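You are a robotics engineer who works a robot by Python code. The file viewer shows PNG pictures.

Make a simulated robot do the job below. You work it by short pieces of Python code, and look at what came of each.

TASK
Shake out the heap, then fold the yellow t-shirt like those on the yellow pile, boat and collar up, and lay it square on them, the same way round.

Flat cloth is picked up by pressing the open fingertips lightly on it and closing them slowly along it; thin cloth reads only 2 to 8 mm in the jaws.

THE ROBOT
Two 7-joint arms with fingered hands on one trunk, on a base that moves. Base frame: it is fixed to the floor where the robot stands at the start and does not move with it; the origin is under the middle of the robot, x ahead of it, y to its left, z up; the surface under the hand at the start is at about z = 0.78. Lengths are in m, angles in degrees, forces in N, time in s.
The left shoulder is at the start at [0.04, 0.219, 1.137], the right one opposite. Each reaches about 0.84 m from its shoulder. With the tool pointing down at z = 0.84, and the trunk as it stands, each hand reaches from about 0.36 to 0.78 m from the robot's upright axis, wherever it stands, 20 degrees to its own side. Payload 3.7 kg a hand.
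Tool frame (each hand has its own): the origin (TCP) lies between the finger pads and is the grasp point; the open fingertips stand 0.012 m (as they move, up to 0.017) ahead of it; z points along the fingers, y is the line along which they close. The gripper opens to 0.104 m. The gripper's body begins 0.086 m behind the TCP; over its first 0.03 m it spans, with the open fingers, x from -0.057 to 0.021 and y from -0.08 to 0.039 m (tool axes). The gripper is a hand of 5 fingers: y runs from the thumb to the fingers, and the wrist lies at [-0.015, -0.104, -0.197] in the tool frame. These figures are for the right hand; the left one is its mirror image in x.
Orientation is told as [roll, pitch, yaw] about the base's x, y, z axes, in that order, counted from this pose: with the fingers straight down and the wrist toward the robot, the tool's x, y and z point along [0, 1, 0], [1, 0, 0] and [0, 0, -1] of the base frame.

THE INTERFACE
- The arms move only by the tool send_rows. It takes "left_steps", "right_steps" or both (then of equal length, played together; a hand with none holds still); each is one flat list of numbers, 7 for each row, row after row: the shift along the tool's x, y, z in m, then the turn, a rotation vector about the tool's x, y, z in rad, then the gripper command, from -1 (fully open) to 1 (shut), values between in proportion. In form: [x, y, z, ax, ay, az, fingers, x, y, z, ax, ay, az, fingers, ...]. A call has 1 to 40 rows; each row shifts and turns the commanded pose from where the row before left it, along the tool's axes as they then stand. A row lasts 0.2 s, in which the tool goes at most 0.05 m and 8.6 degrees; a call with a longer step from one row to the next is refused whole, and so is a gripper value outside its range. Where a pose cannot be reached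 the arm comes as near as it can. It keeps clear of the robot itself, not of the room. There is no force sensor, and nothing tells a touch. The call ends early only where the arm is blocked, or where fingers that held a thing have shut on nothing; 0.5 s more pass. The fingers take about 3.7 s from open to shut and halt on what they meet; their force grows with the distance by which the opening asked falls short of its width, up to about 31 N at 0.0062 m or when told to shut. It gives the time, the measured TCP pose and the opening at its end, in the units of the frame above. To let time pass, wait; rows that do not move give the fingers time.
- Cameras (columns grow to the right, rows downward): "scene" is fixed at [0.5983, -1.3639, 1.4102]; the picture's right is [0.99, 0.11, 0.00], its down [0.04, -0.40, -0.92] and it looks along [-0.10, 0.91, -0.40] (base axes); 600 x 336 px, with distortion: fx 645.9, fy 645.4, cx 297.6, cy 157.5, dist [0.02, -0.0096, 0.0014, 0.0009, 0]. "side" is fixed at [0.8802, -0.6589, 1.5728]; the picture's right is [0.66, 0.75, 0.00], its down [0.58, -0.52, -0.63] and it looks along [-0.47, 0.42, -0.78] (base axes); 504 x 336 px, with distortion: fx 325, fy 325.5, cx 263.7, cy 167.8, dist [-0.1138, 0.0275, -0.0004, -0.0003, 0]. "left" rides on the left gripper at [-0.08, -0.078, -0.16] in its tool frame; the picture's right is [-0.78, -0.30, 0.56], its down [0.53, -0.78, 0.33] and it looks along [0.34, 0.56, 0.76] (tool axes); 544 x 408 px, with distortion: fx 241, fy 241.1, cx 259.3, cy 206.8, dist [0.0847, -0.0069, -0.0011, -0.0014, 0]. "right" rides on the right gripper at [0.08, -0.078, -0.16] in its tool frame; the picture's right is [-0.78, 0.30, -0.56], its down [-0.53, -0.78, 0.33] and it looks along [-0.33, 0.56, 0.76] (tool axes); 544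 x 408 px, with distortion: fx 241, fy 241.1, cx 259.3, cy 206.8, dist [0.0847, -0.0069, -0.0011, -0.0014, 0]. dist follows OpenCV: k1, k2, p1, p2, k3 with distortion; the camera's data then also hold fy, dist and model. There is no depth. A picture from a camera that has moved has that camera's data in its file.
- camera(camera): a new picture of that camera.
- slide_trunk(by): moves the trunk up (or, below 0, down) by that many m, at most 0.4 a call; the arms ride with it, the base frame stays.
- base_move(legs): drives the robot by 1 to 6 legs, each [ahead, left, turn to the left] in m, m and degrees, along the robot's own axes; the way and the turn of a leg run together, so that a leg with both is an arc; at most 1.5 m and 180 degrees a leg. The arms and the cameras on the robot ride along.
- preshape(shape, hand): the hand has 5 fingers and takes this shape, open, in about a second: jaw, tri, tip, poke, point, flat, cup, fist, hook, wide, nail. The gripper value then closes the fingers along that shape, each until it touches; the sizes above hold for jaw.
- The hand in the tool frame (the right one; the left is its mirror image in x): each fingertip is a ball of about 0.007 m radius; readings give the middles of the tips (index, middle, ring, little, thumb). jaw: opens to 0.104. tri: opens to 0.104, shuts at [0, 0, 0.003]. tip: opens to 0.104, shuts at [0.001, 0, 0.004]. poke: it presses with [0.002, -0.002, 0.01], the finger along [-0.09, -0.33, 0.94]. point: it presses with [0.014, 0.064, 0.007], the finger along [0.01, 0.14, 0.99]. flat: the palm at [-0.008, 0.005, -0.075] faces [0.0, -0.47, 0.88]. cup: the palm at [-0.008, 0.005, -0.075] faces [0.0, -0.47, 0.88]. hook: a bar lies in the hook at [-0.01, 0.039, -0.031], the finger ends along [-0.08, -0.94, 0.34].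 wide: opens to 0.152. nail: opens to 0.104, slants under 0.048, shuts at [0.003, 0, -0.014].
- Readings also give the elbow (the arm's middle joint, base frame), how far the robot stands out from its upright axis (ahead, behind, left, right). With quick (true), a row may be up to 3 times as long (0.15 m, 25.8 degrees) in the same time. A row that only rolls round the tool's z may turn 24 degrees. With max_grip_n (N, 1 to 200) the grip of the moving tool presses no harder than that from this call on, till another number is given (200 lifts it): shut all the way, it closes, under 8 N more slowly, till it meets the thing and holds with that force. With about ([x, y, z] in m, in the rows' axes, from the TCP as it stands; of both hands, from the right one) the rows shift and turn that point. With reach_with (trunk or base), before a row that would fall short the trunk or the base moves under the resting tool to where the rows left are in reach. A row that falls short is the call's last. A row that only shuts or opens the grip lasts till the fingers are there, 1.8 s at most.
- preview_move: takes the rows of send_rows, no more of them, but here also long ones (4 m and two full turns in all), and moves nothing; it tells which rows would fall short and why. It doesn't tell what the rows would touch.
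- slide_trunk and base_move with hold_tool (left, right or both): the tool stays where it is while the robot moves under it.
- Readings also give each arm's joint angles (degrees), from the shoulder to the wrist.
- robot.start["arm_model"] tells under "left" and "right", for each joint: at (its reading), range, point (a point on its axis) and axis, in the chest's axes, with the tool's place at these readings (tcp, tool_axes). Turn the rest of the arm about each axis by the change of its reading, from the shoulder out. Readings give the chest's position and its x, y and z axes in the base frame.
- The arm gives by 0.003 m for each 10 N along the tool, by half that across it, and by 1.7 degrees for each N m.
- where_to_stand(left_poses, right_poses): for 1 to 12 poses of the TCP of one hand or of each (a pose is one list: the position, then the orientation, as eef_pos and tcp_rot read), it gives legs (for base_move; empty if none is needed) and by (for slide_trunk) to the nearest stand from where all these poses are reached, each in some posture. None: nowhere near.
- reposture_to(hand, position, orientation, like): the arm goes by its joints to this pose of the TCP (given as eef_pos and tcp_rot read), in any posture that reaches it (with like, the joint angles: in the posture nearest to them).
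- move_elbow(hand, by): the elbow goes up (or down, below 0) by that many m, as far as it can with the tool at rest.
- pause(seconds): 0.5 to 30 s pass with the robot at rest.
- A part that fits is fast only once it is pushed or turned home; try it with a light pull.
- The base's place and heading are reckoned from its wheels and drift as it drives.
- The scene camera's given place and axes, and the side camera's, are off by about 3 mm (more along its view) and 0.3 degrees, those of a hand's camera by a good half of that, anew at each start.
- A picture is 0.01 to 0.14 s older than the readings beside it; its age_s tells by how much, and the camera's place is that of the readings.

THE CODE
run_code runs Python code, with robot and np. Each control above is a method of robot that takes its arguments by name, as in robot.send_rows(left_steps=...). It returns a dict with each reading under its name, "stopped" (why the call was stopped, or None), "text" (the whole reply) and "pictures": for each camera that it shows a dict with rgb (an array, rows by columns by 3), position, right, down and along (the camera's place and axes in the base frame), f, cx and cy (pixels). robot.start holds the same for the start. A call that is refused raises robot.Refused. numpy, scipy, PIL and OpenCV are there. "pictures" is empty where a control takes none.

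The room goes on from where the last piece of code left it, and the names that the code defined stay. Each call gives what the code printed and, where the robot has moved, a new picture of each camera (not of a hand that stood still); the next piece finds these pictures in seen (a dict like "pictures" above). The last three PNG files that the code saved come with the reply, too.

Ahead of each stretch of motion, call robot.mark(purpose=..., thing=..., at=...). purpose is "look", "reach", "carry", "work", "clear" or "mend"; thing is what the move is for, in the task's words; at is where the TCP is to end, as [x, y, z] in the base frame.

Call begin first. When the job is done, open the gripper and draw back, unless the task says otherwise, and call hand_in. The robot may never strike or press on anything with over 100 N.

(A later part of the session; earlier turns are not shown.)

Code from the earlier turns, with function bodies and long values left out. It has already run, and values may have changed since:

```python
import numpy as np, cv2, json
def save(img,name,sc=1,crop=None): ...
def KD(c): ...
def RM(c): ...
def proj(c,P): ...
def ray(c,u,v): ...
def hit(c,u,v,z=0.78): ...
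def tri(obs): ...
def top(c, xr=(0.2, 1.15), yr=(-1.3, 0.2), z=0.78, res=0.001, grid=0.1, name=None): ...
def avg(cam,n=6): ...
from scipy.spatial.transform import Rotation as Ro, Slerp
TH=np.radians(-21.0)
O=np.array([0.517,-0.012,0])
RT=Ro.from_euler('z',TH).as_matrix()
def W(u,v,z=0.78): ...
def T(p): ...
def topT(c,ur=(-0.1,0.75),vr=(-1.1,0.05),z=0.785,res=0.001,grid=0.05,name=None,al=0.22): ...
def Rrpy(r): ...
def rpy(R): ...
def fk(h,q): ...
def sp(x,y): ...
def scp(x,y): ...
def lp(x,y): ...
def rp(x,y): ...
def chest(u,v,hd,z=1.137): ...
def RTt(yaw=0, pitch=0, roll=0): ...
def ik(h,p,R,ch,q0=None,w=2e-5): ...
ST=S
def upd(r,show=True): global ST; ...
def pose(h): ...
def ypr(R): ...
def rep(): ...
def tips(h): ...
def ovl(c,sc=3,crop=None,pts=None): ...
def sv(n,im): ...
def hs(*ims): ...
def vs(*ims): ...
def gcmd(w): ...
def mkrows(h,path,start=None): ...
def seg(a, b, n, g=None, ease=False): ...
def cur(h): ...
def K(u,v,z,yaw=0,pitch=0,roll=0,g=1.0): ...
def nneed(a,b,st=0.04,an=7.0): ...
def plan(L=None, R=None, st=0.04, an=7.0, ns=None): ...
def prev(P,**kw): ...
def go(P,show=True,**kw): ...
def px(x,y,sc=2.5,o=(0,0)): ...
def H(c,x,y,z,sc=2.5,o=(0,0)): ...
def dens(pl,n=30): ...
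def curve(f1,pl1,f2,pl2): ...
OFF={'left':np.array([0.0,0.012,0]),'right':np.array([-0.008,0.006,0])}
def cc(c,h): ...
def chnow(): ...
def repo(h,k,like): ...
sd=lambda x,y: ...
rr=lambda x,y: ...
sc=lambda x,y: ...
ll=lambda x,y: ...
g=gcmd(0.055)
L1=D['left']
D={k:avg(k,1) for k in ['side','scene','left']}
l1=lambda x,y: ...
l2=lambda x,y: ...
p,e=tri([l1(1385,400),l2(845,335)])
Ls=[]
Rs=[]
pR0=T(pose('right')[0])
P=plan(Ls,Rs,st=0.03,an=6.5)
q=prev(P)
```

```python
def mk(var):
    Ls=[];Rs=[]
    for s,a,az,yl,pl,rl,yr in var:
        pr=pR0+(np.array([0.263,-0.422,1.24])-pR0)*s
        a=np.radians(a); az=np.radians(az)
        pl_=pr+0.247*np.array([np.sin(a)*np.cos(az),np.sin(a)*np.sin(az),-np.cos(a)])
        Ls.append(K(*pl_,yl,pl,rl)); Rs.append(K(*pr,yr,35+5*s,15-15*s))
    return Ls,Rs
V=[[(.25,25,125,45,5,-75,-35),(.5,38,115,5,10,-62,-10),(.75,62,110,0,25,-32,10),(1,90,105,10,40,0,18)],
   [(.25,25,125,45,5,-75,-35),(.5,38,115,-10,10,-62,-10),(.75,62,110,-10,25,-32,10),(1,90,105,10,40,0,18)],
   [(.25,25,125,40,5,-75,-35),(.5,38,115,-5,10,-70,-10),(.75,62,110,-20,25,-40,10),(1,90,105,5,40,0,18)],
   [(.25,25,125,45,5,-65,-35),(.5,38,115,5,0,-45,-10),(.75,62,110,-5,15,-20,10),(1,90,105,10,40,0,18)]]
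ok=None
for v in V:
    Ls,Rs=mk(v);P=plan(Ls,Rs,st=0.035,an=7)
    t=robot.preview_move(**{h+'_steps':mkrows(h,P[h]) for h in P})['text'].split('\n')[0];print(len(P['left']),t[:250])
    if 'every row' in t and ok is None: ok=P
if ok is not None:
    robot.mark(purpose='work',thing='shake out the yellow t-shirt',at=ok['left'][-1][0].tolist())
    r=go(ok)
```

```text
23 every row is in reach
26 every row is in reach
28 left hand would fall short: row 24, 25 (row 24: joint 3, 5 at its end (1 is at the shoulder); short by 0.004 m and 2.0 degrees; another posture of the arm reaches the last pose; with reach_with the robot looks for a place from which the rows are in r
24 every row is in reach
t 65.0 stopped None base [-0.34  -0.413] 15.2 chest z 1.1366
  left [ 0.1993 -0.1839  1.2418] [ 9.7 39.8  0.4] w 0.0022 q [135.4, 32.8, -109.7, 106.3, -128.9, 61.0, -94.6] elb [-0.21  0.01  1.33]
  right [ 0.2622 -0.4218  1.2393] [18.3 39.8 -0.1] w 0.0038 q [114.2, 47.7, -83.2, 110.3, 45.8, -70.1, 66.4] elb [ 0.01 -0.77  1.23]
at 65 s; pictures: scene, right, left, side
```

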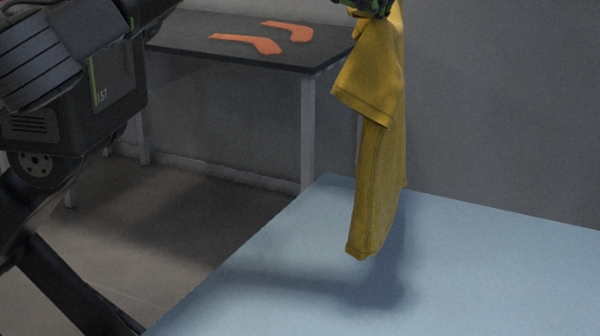

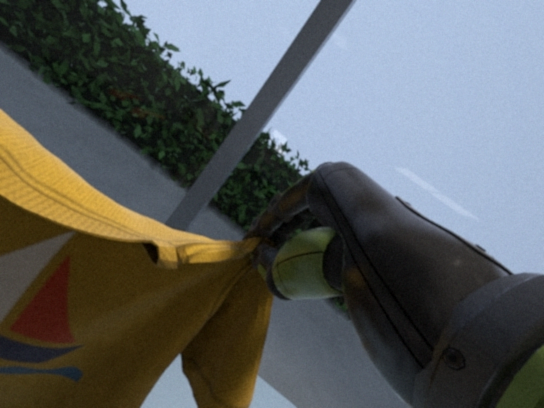

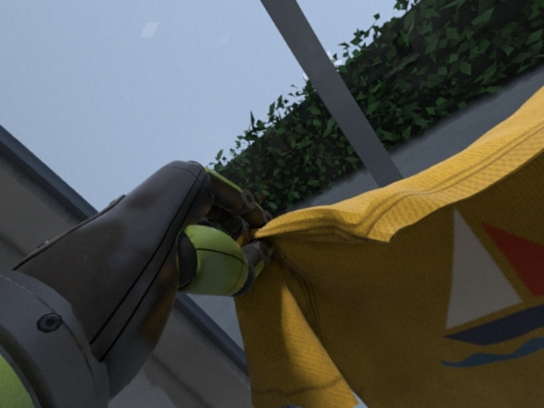

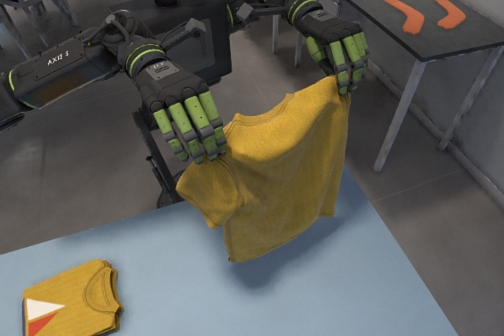

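```python
FT=(O.copy(),TH)
OFFB={h:RT@OFF[h] for h in OFF}
def setframe(o,th):
    global O,TH,RT
    O=np.array([o[0],o[1],0.]);TH=th;RT=Ro.from_euler('z',th).as_matrix()
def cc(c,h):
    d=dict(c); d['position']=c['position']-OFFB[h]; return d
FS=(np.array([0.0512,-0.2756,0]),np.radians(-5.8))
setframe(*FS); rep(); print({h:RT.T@OFFB[h] for h in OFFB})
yc=-0.04;hw=0.1235
def both(x,z,pi,g=1.0,yw=3,hw=hw): return K(x,yc+hw,z,-yw,pi,0,g),K(x,yc-hw,z,yw,pi,0,g)
def pl2(keys,**kw):
    return plan([k[0] for k in keys],[k[1] for k in keys],**kw)
shake=[both(0.62,1.32,45),both(0.62,1.32,45),both(0.57,1.23,40),both(0.57,1.23,40),both(0.62,1.32,45),both(0.62,1.32,45),both(0.58,1.23,40),both(0.58,1.23,40)]
Psh=pl2(shake,ns=[1]*8)
lay=[both(0.84,1.22,52),both(0.84,1.185,52),both(0.42,0.83,35),both(0.425,0.808,35)]
q=prev(pl2(shake+lay,st=0.05,ns=[1]*8+[None]*4))
if 'every row is in reach' in q['text']:
    r=go(Psh,quick=True)
```

```text
t 65.0 stopped None base [ 0. -0.] 15.2 chest z 1.1366
  left [0.5809 0.0796 1.2418] [-5.5 39.8  0.4] w 0.0022 q [135.4, 32.8, -109.7, 106.3, -128.9, 61.0, -94.6] elb [0.24 0.37 1.33]
  right [ 0.5792 -0.1664  1.2393] [ 3.1 39.8 -0.1] w 0.0038 q [114.2, 47.7, -83.2, 110.3, 45.8, -70.1, 66.4] elb [ 0.25 -0.44  1.23]
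{'left': array([0.00314627, 0.0115802 , 0.        ]), 'right': array([-0.00562262,  0.00981765,  0.        ])}
left hand would fall short: row 19, 20, 21, 22, 23, 24, 25, 26, 27 (row 19: joint 3, 5 at its end (1 is at the shoulder); short by 0.015 m and 0.0 degrees; another posture of the arm reaches the last pose; with reach_with the robot looks for a place from which the rows are in reach)
left fingertips at the last pose, as now bent (base frame): [[0.494, -0.246, 0.81], [0.493, -0.225, 0.81], [0.49, -0.209, 0.809], [0.487, -0.192, 0.82], [0.485, -0.236, 0.812]]
right fingertips at the last pose, as now bent (base frame): [[0.47, -0.477, 0.811], [0.471, -0.494, 0.813], [0.463, -0.509, 0.812], [0.456, -0.524, 0.822], [0.461, -0.484, 0.812]]
at 67 s; pictures: scene, side
```

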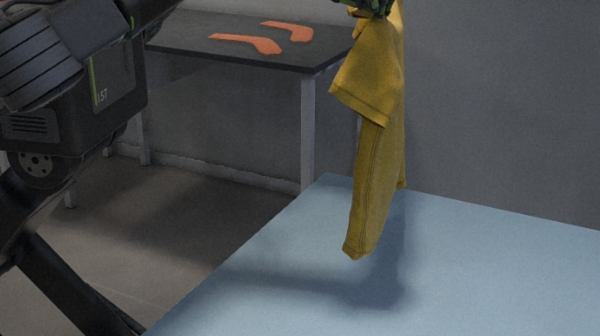

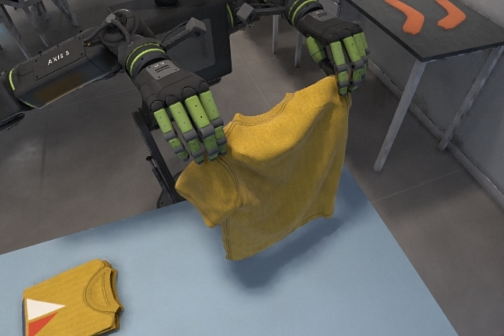

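```python
def pv(P):
    t=robot.preview_move(**{h+'_steps':mkrows(h,P[h]) for h in P})['text']; t=' | '.join(l[:200] for l in t.split('\n') if 'fingertips' not in l); return t
for pf,pm,pe,yw in [(52,30,20,3),(45,20,10,3),(52,30,20,15),(52,35,30,20),(40,15,15,12),(52,20,25,12)]:
    lay=[both(0.84,1.22,pf),both(0.84,1.185,pf),both(0.63,1.0,pm,yw=yw),both(0.42,0.83,pe,yw=yw),both(0.425,0.808,pe,yw=yw)]
    print((pf,pm,pe,yw),pv(pl2(lay,st=0.05)))
```

```text
(52, 30, 20, 3) left hand would fall short: row 20 (row 20: joint 3, 5 at its end (1 is at the shoulder); short by 0.012 m and 1.0 degrees; another posture of the arm reaches the last pose; with reach_with the robot 
(45, 20, 10, 3) every row is in reach
(52, 30, 20, 15) left hand would fall short: row 16, 17, 18, 19, 20 (row 16: joint 5 at its end (1 is at the shoulder); short by 0.011 m and 0.0 degrees; another posture of the arm reaches the last pose; with reach_wi
(52, 35, 30, 20) left hand would fall short: row 15, 16, 17, 18, 19, 20 (row 15: joint 5 at its end (1 is at the shoulder); short by 0.024 m and 0.0 degrees; another posture of the arm reaches the last pose; with reac
(40, 15, 15, 12) left hand would fall short: row 6, 19, 20 (row 6: the arm is stretched; short by 0.015 m and 0.0 degrees; another posture of the arm reaches the last pose; with reach_with the robot looks for a place  | right hand would fall short: row 6 (row 6: the arm is stretched; short by 0.007 m and 0.0 degrees; another posture of the arm reaches the last pose; with reach_with the robot looks for a place from wh
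(52, 20, 25, 12) left hand would fall short: row 17, 18, 19, 20 (row 17: joint 5 at its end (1 is at the shoulder); short by 0.028 m and 1.0 degrees; another posture of the arm reaches the last pose; with reach_with t
at 67 s; pictures: scene, side
```

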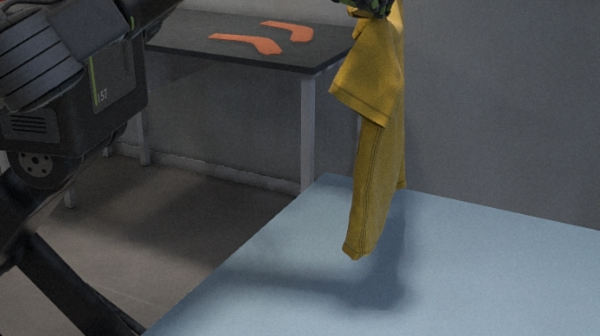

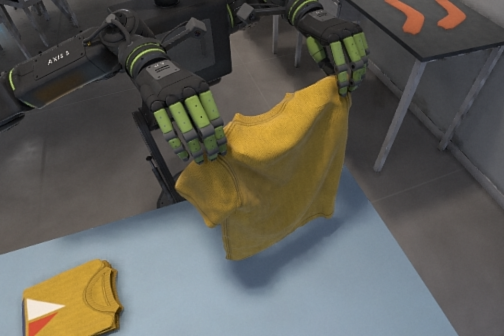

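```python
def both2(x,z,pi,yl,yr=3,g=1.0,hw=hw): return K(x,yc+hw,z,yl,pi,0,g),K(x,yc-hw,z,yr,pi,0,g)
for pm,pe,yl in [(32,30,8),(32,25,5),(30,22,3)]:
    lay=[both(0.84,1.22,52),both(0.84,1.185,52),both2(0.63,1.0,pm,yl),both2(0.425,0.83,pe,yl),both2(0.43,0.805,pe,yl)]
    print((pm,pe,yl),pv(pl2(shake+lay,st=0.05,ns=[1]*8+[None]*5)))
r=go(Psh,quick=True)
```

```text
(32, 30, 8) every row is in reach
(32, 25, 5) every row is in reach
(30, 22, 3) every row is in reach
t 68.9 stopped None base [ 0. -0.] 15.2 chest z 1.1375
  left [0.5804 0.0851 1.2298] [-2.9 40.1 -0.3] w 0.0022 q [134.4, 32.9, -110.2, 108.3, -131.7, 63.8, -90.9] elb [0.24 0.38 1.33]
  right [ 0.5809 -0.1628  1.2304] [ 2.9 40.4 -0.3] w 0.0035 q [113.8, 47.6, -84.7, 111.5, 43.5, -69.9, 68.7] elb [ 0.25 -0.44  1.23]
at 69 s; pictures: scene, right, left, side
```

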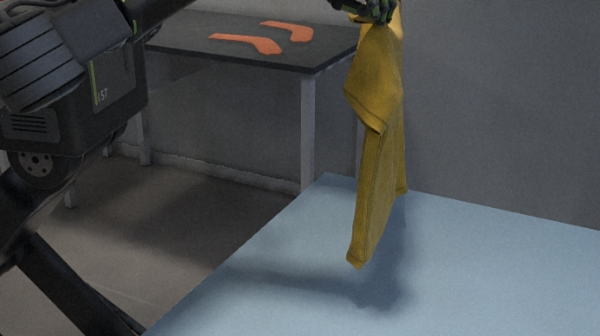

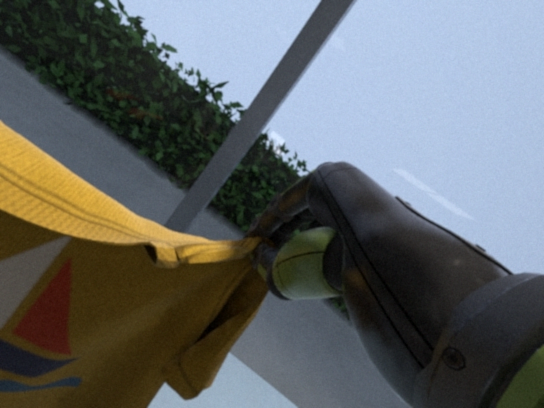

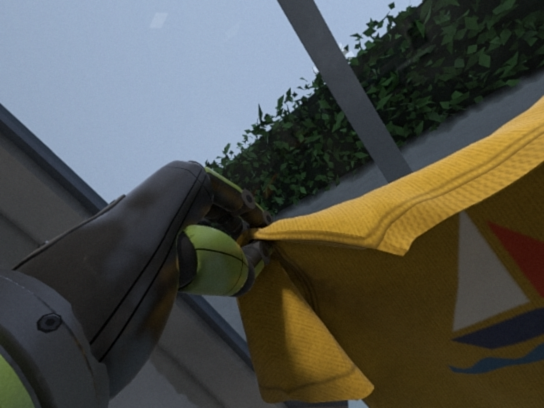

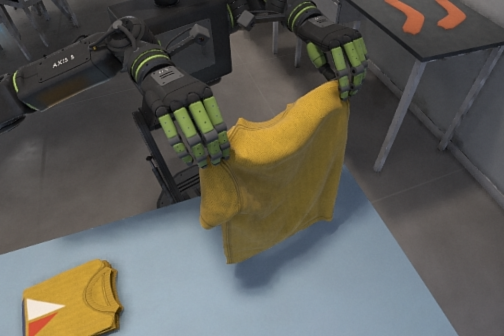

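```python
D={k:avg(k,1) for k in ['side','scene','left','right']}
sv('a.png',hs(ovl(D['scene'],4,(305,0,435,280)),ovl(D['side'],5,(150,60,380,284))))
sv('b.png',hs(ovl(D['left'],2.8,(200,120,544,408)),ovl(D['right'],2.8,(0,120,344,408))))
```

```text
at 72 s; pictures: a.png, b.png
```

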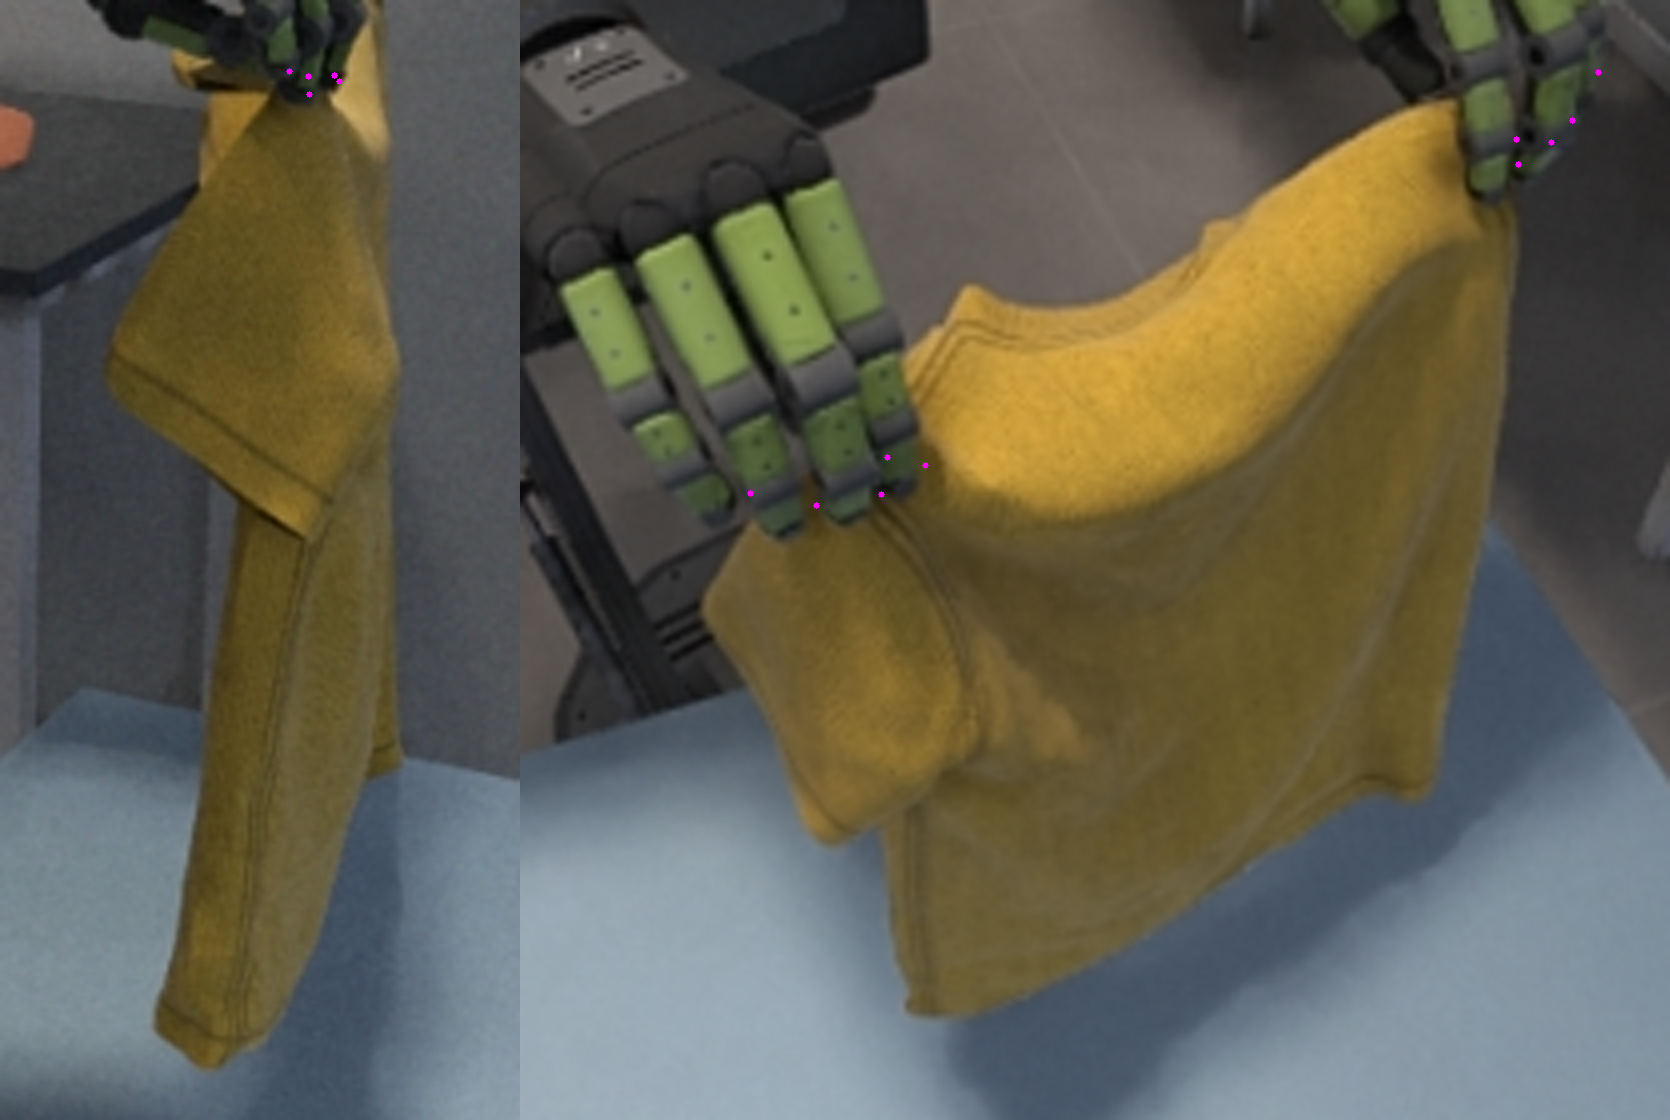

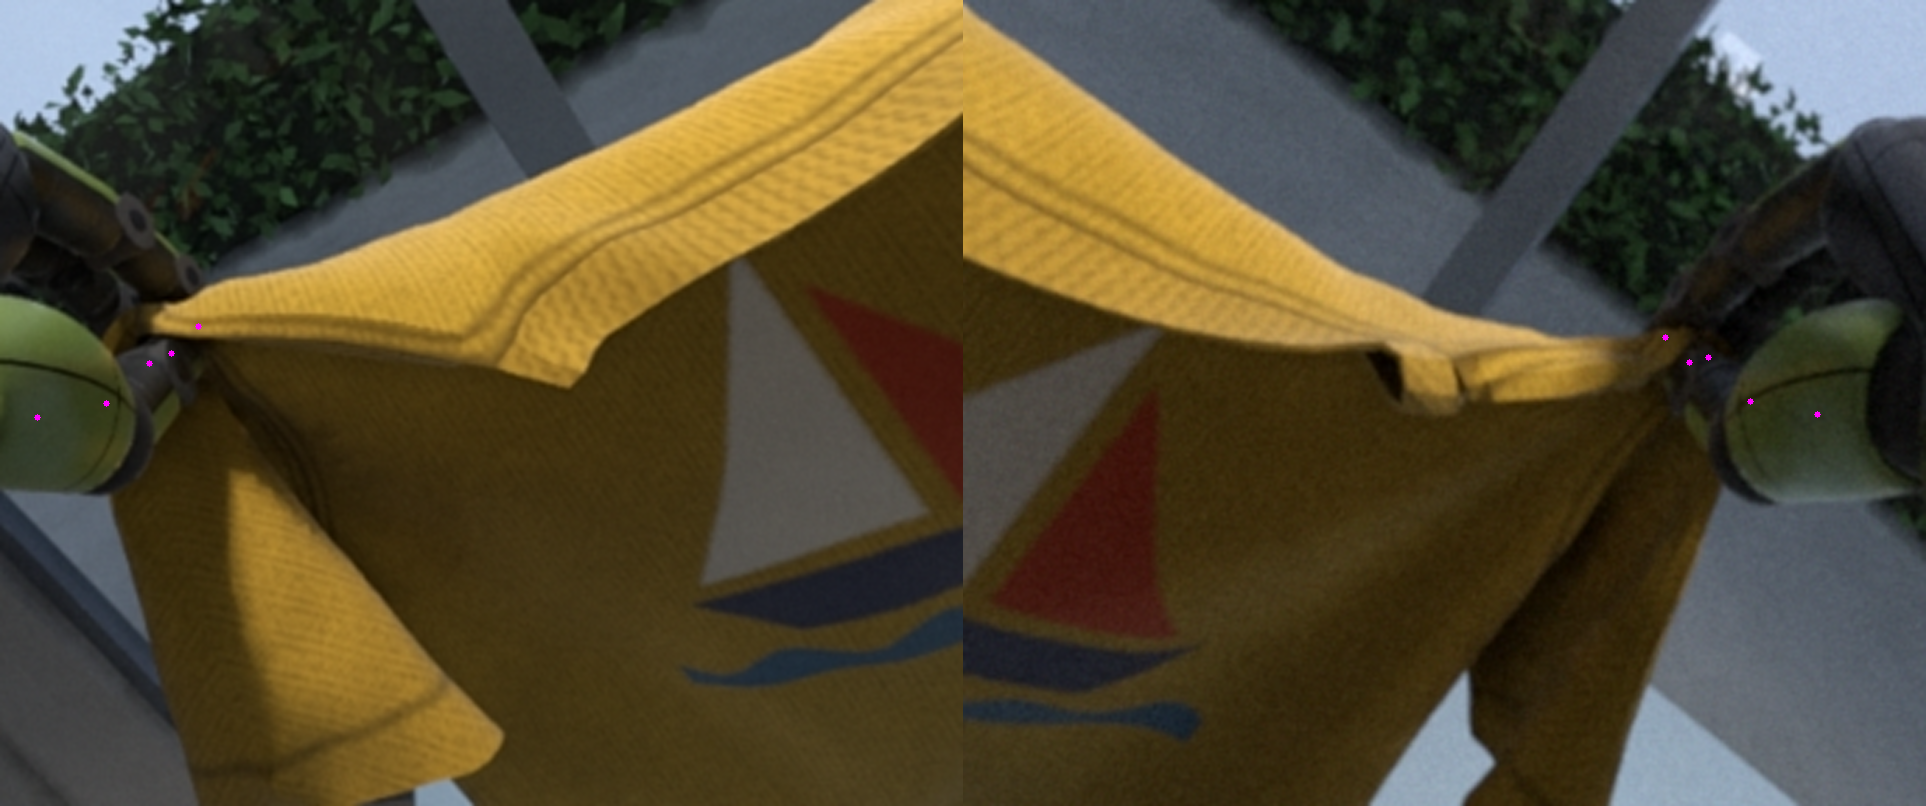

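```python
cands=[]
for pm,pe,yl in [(20,10,-25),(15,5,-25),(15,0,-25),(10,0,-30),(10,-5,-30),(15,5,-15)]:
    lay=[both2(0.84,1.215,52,-10,5),both2(0.835,1.18,50,-12,6),both2(0.63,1.0,pm,yl,15),both2(0.43,0.835,pe,yl,18),both2(0.435,0.805,pe,yl,18)]
    P=pl2(lay,st=0.04);t=pv(P);print((pm,pe,yl),len(P['left']),t)
```

```text
(20, 10, -25) 23 every row is in reach
(15, 5, -25) 23 every row is in reach
(15, 0, -25) 23 every row is in reach
(10, 0, -30) 23 every row is in reach
(10, -5, -30) 23 every row is in reach
(15, 5, -15) 23 every row is in reach
at 72 s; pictures: scene, side
```

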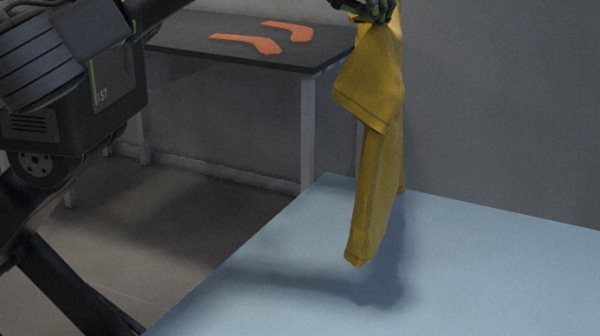

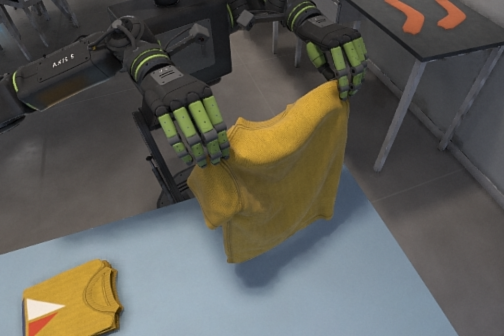

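```python
lay=[both2(0.84,1.215,52,-10,5),both2(0.835,1.18,50,-12,6),both2(0.63,1.0,20,-25,15),both2(0.51,0.90,14,-25,17)]
robot.mark(purpose='work',thing='lay the yellow t-shirt flat, face down',at=W(0.435,yc,0.805).tolist())
r=go(pl2(lay,st=0.035))
D={k:avg(k,1) for k in ['side','scene','left','right']}
sv('a.png',hs(ovl(D['scene'],3.2,(220,100,500,336)),ovl(D['side'],4,(150,110,400,336))))
sv('b.png',hs(ovl(D['left'],2.8,(200,60,544,408)),ovl(D['right'],2.8,(0,60,344,408))))
```

```text
t 77.8 stopped None base [ 0. -0.] 15.2 chest z 1.1392
  left [0.5102 0.0843 0.9003] [-24.9  13.9   0.1] w 0.0022 q [103.1, 40.8, -120.6, 117.6, -149.1, 44.4, -94.8] elb [0.29 0.41 1.19]
  right [ 0.5086 -0.1624  0.9003] [16.9 14.2  0.5] w 0.0032 q [85.8, 56.8, -100.0, 120.9, 33.1, -51.0, 69.9] elb [ 0.23 -0.47  1.12]
at 78 s; pictures: scene, right, left, side, a.png, b.png
```

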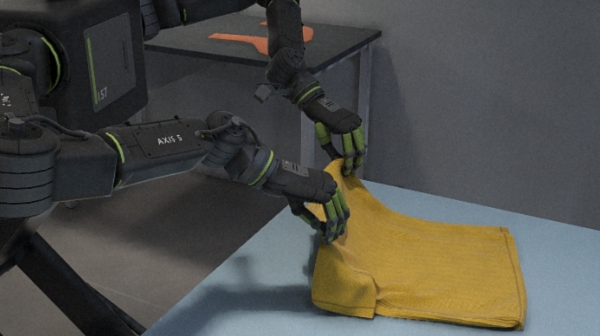

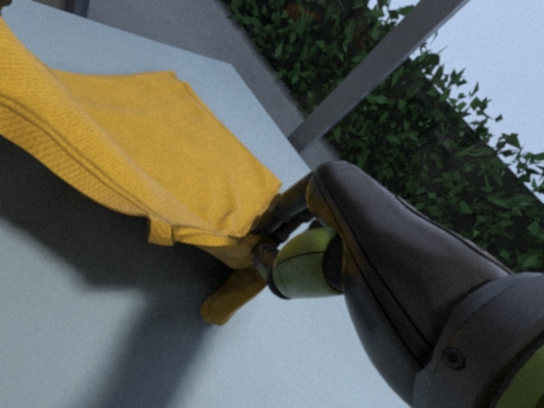

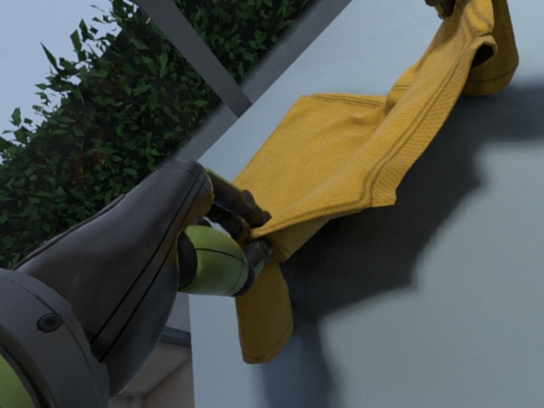

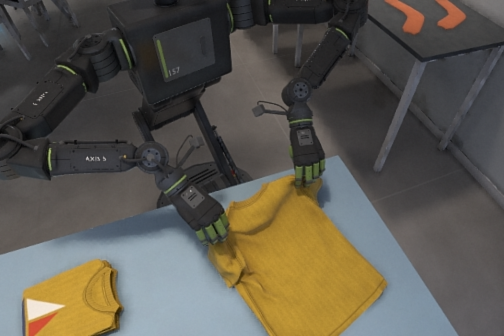

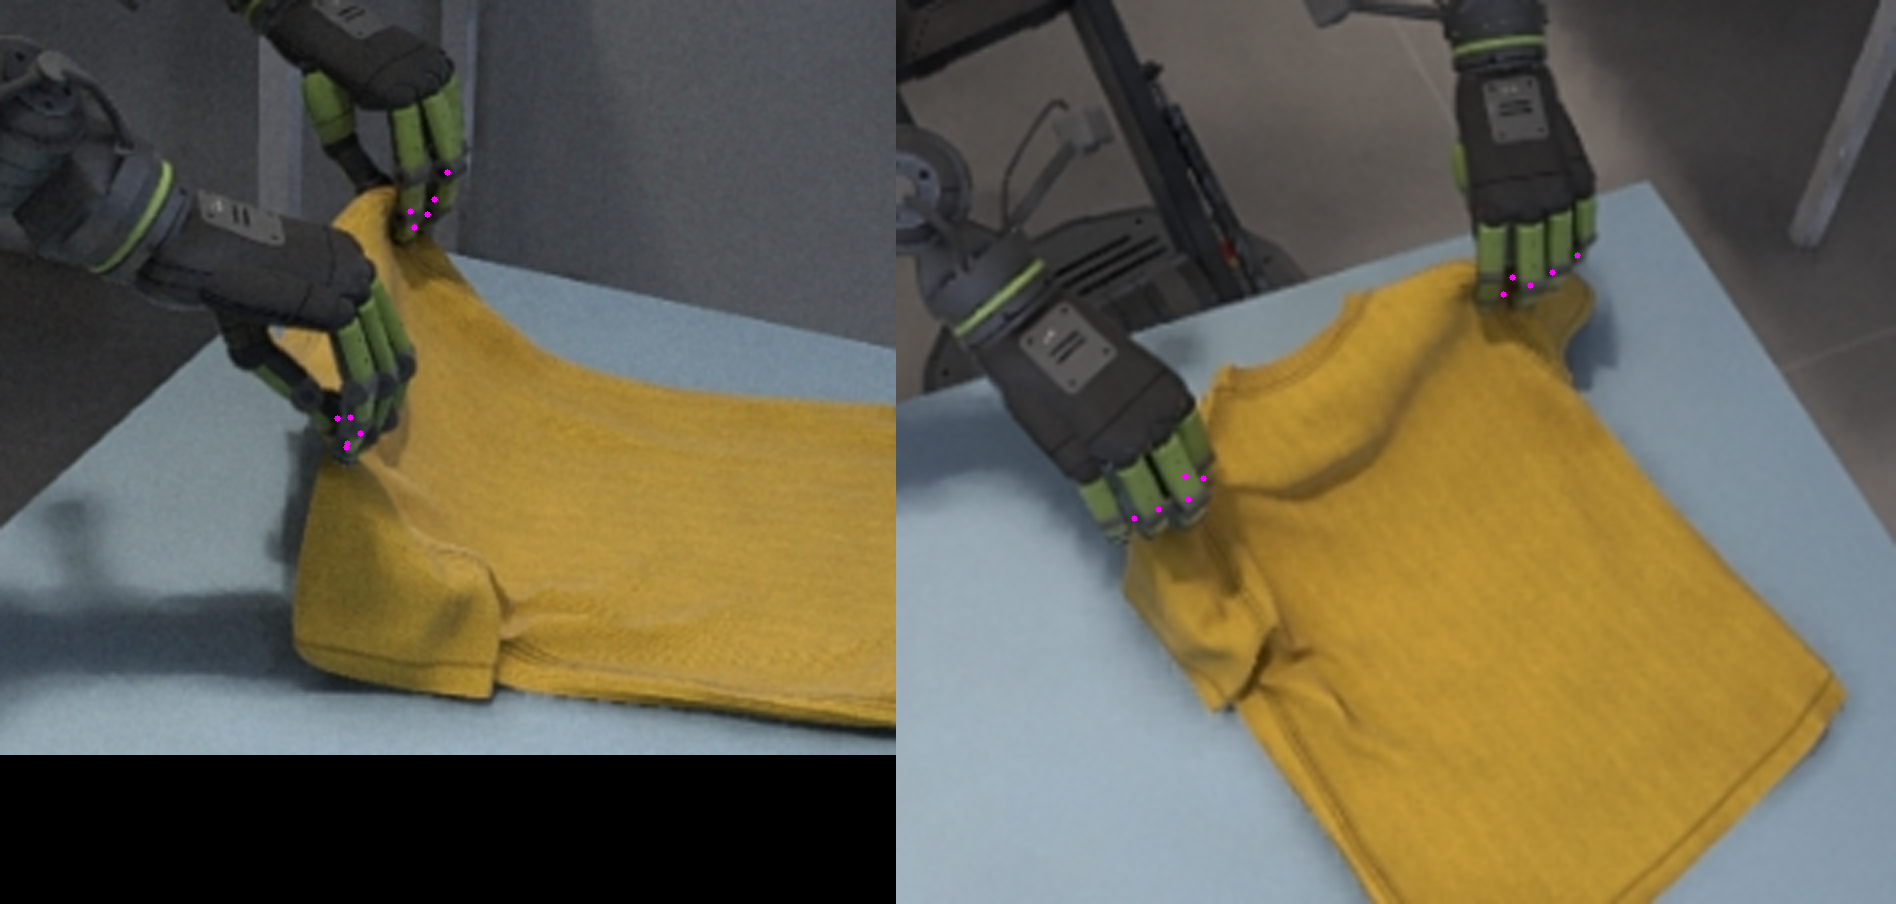

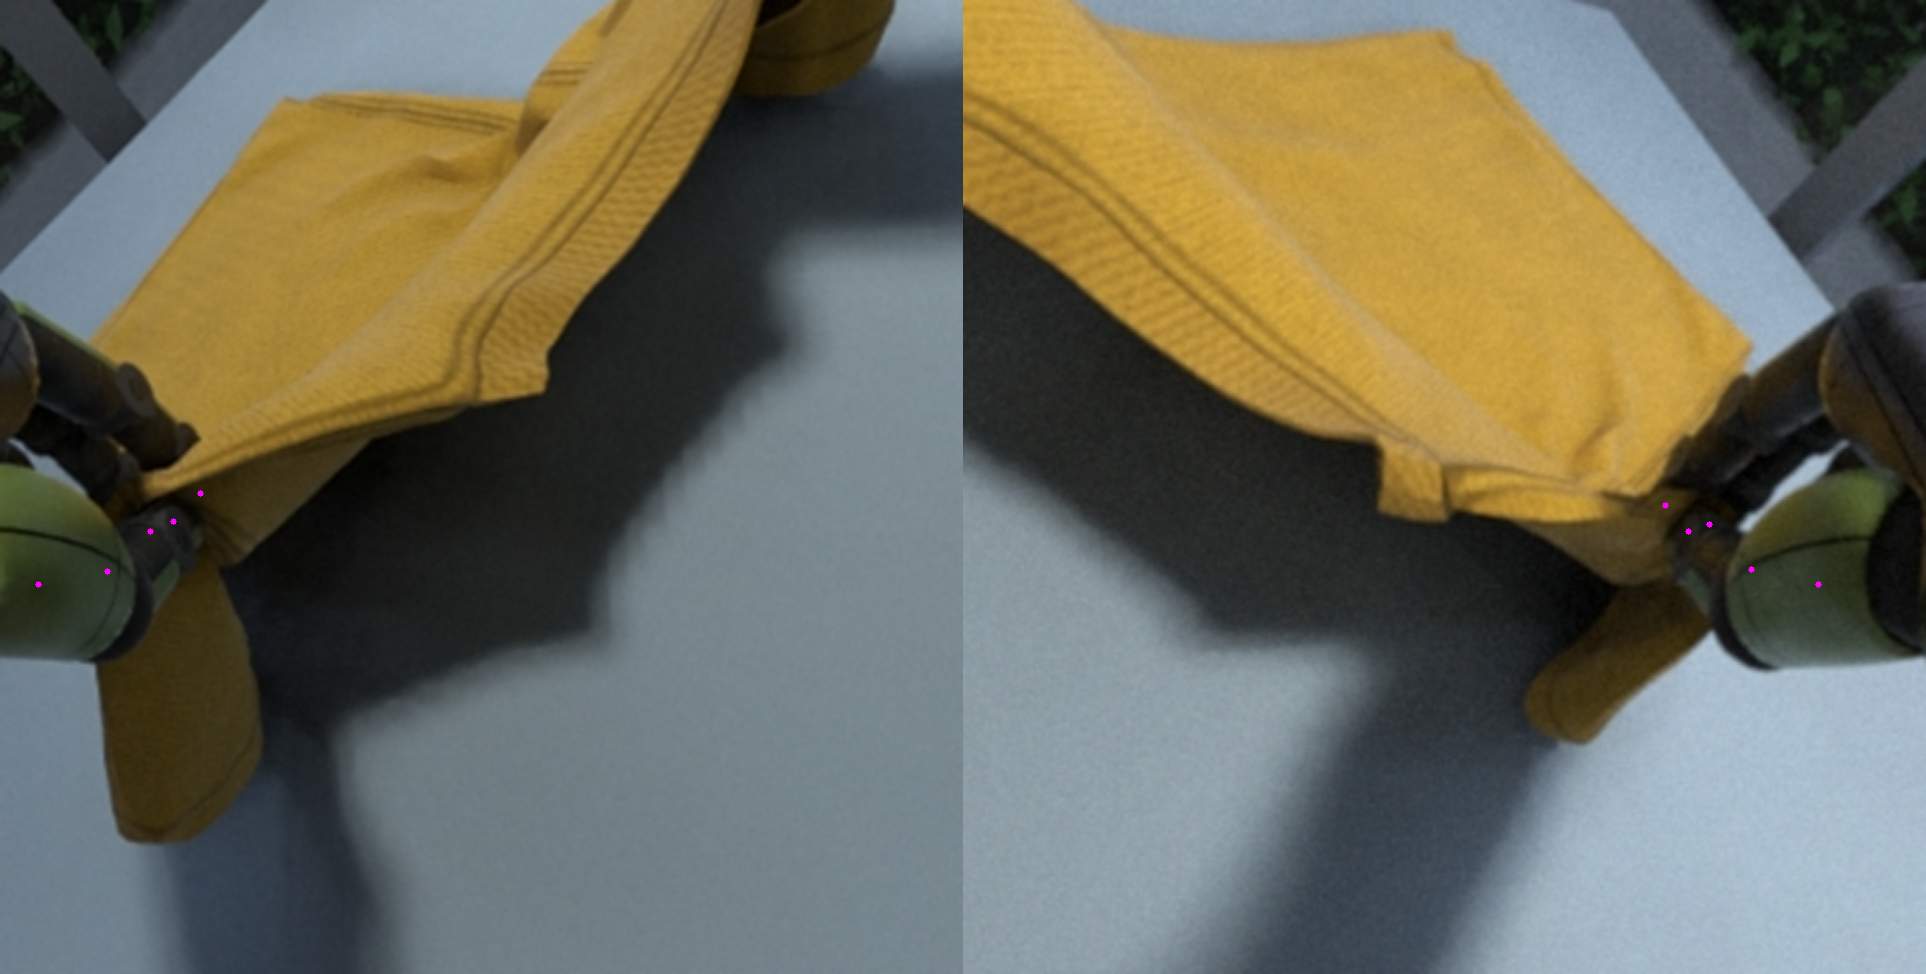

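```python
lay=[both2(0.435,0.835,12,-22,16),both2(0.425,0.815,12,-20,15),both2(0.425,0.801,12,-20,15)]
P=pl2(lay,st=0.025);t=pv(P);print(t)
if 'every row' in t: r=go(P)
D={k:avg(k,1) for k in ['side','scene','left','right']}
sv('a.png',hs(ovl(D['scene'],3.2,(220,100,500,336)),ovl(D['side'],4,(150,110,400,336))))
sv('b.png',hs(ovl(D['left'],2.8,(200,60,544,408)),ovl(D['right'],2.8,(0,60,344,408))))
```

```text
left hand would fall short: row 5, 6 (row 5: joint 5 at its end (1 is at the shoulder); short by 0.012 m and 1.0 degrees; another posture of the arm reaches the last pose; with reach_with the robot lo
at 79 s; pictures: scene, side, a.png, b.png
```

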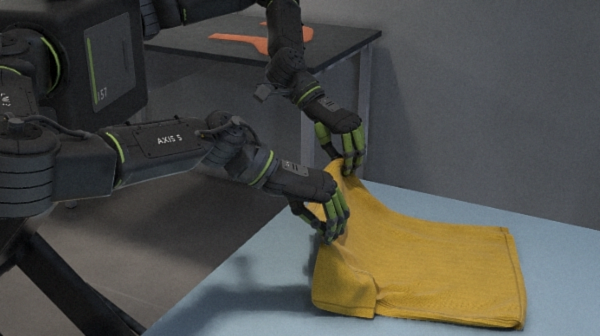

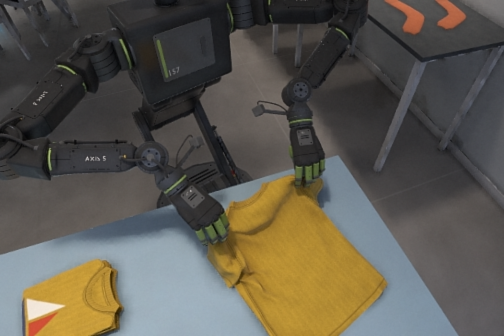

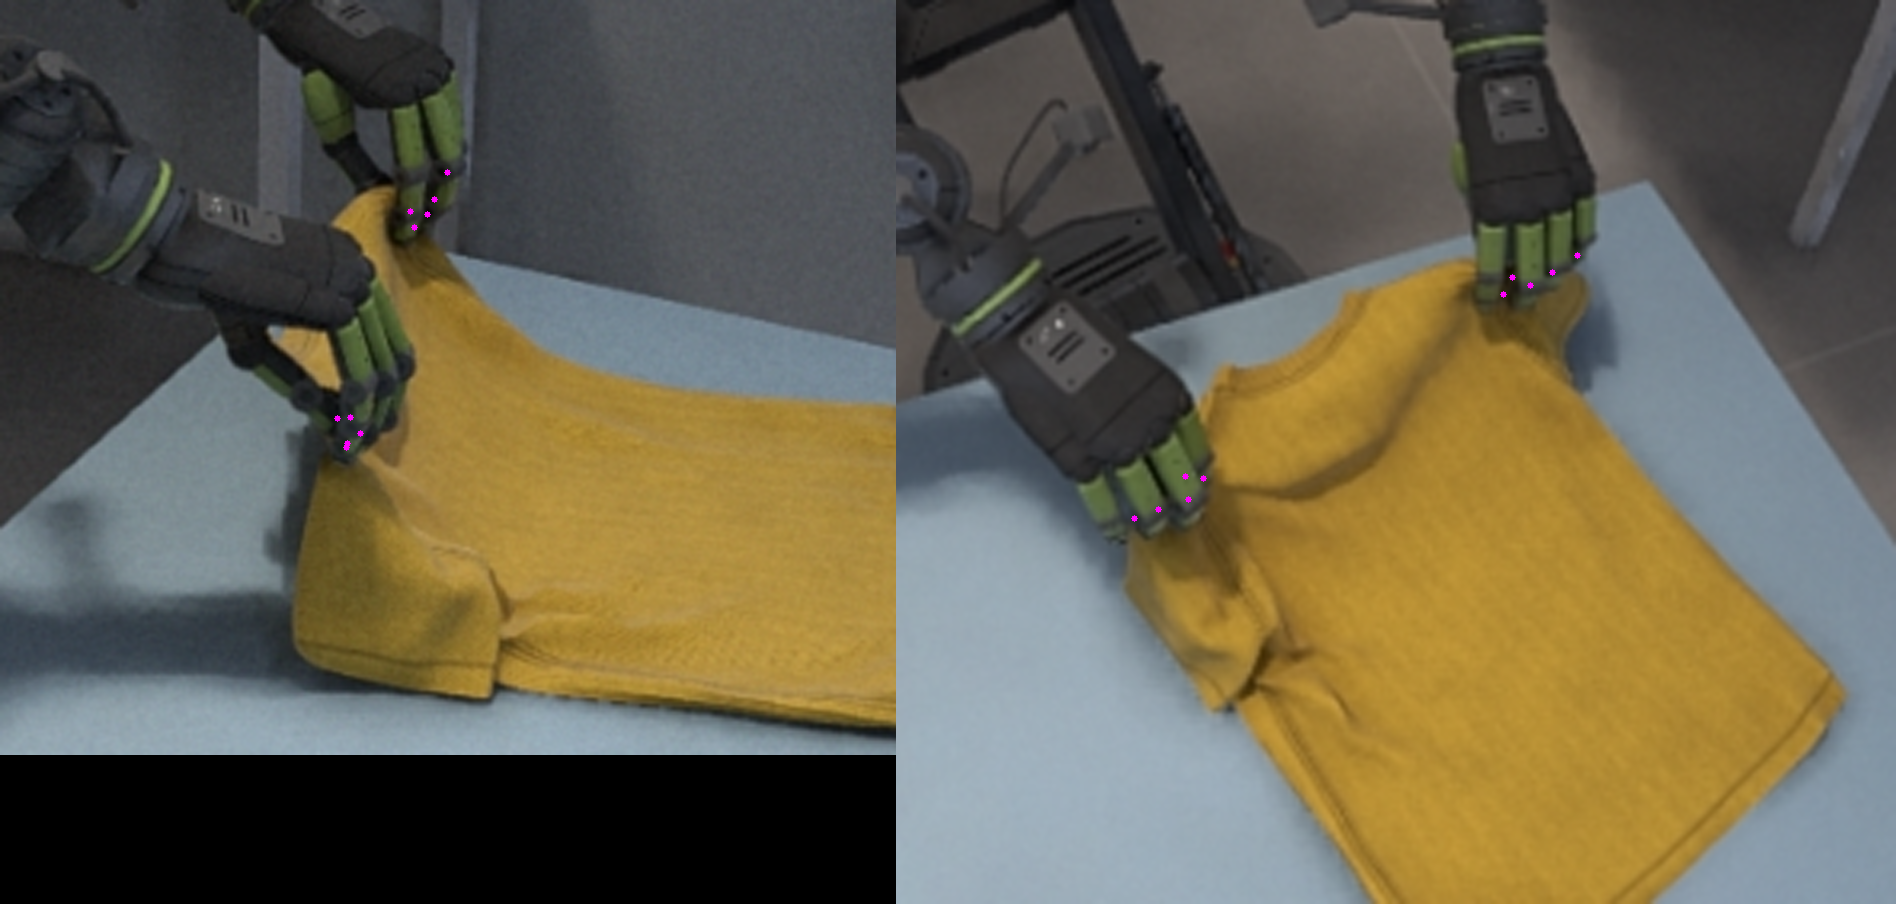

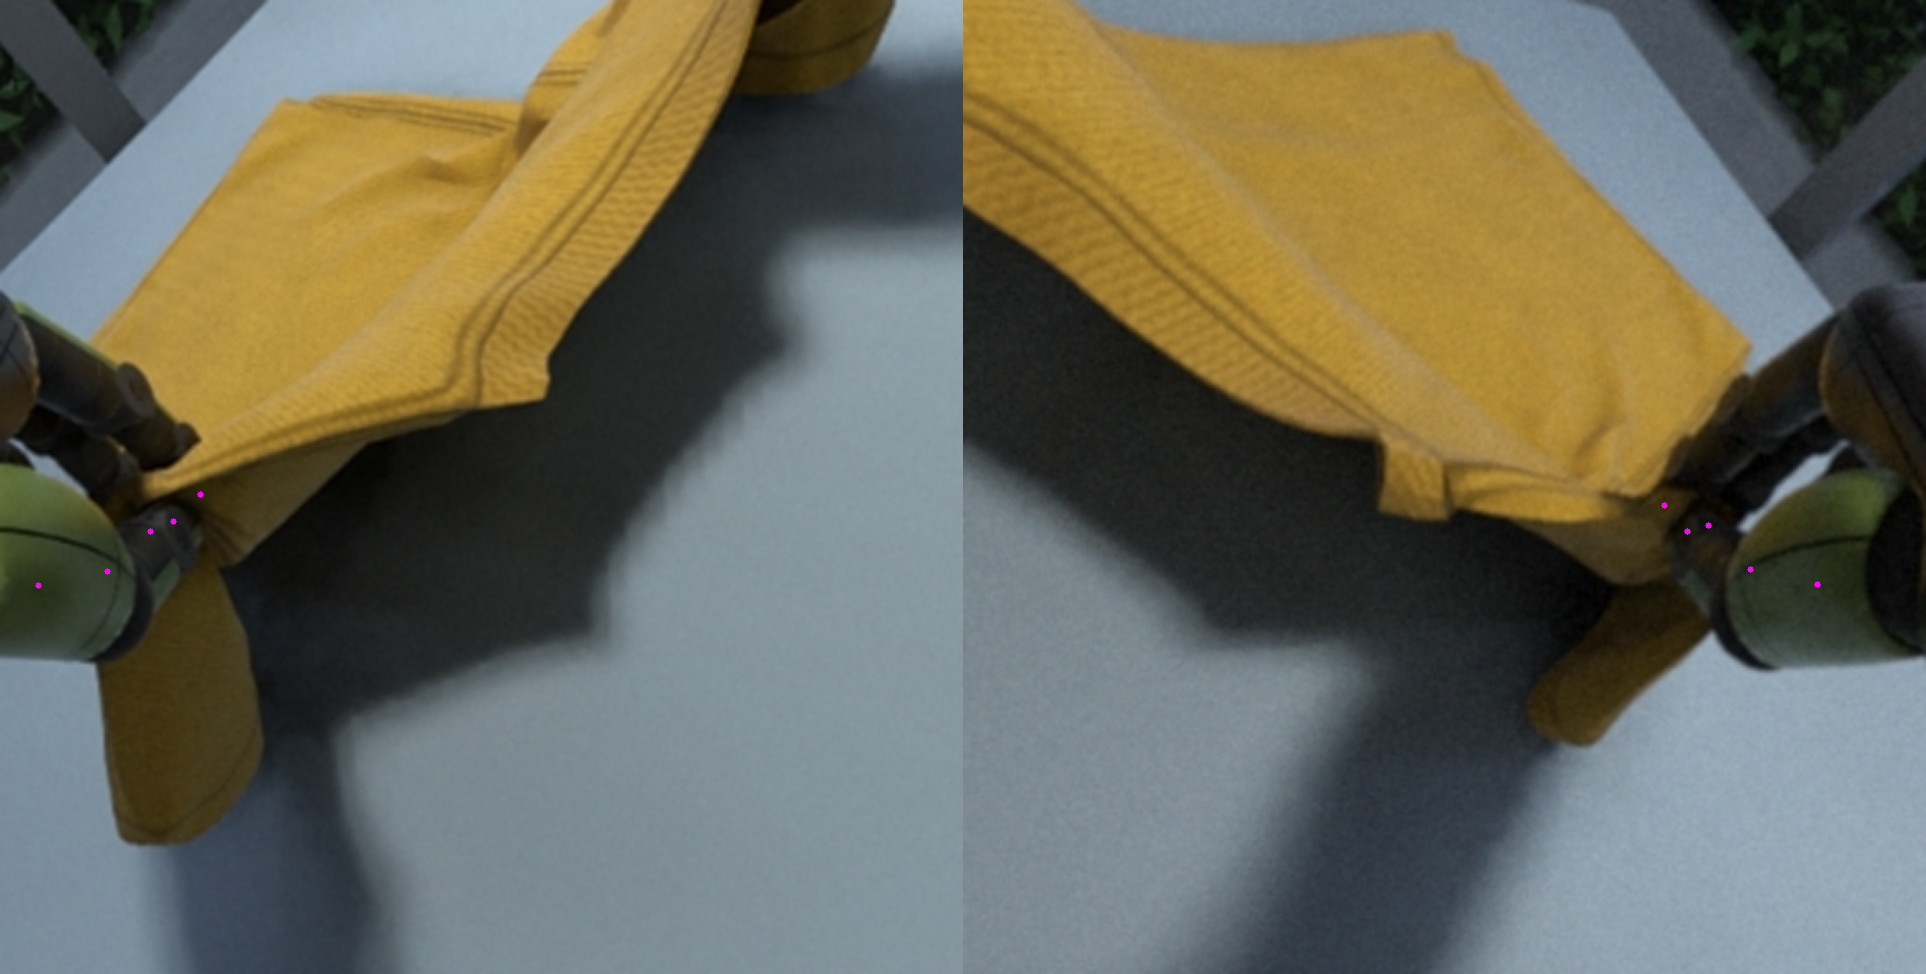

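```python
for pe,yl in [(10,-12),(5,-15),(5,-8),(0,-10)]:
    lay=[both2(0.438,0.835,pe+2,yl-4,15),both2(0.428,0.815,pe,yl,12),both2(0.428,0.801,pe,yl,12)]
    P=pl2(lay,st=0.025);t=pv(P);print(pe,yl,t)
    if 'every row' in t: r=go(P);break
D={k:avg(k,1) for k in ['side','scene','left','right']}
sv('a.png',hs(ovl(D['scene'],3.2,(220,100,500,336)),ovl(D['side'],4,(150,110,400,336))))
sv('b.png',hs(ovl(D['left'],2.8,(200,60,544,408)),ovl(D['right'],2.8,(0,60,344,408))))
```

```text
10 -12 left hand would fall short: row 6 (row 6: joint 5 at its end (1 is at the shoulder); short by 0.003 m and 0.0 degrees; another posture of the arm reaches the last pose; with reach_with the robot looks
5 -15 every row is in reach
t 81.4 stopped None base [ 0. -0.] 15.2 chest z 1.1371
  left [0.4282 0.0836 0.8008] [-15.1   5.3   0.1] w 0.0022 q [88.7, 36.0, -121.5, 124.0, -157.8, 63.6, -80.3] elb [0.31 0.39 1.12]
  right [ 0.4284 -0.1651  0.8013] [12.2  4.6 -0.1] w 0.0032 q [74.9, 55.5, -105.5, 126.7, 22.3, -60.5, 81.4] elb [ 0.23 -0.47  1.08]
at 81 s; pictures: scene, right, left, side, a.png, b.png
```

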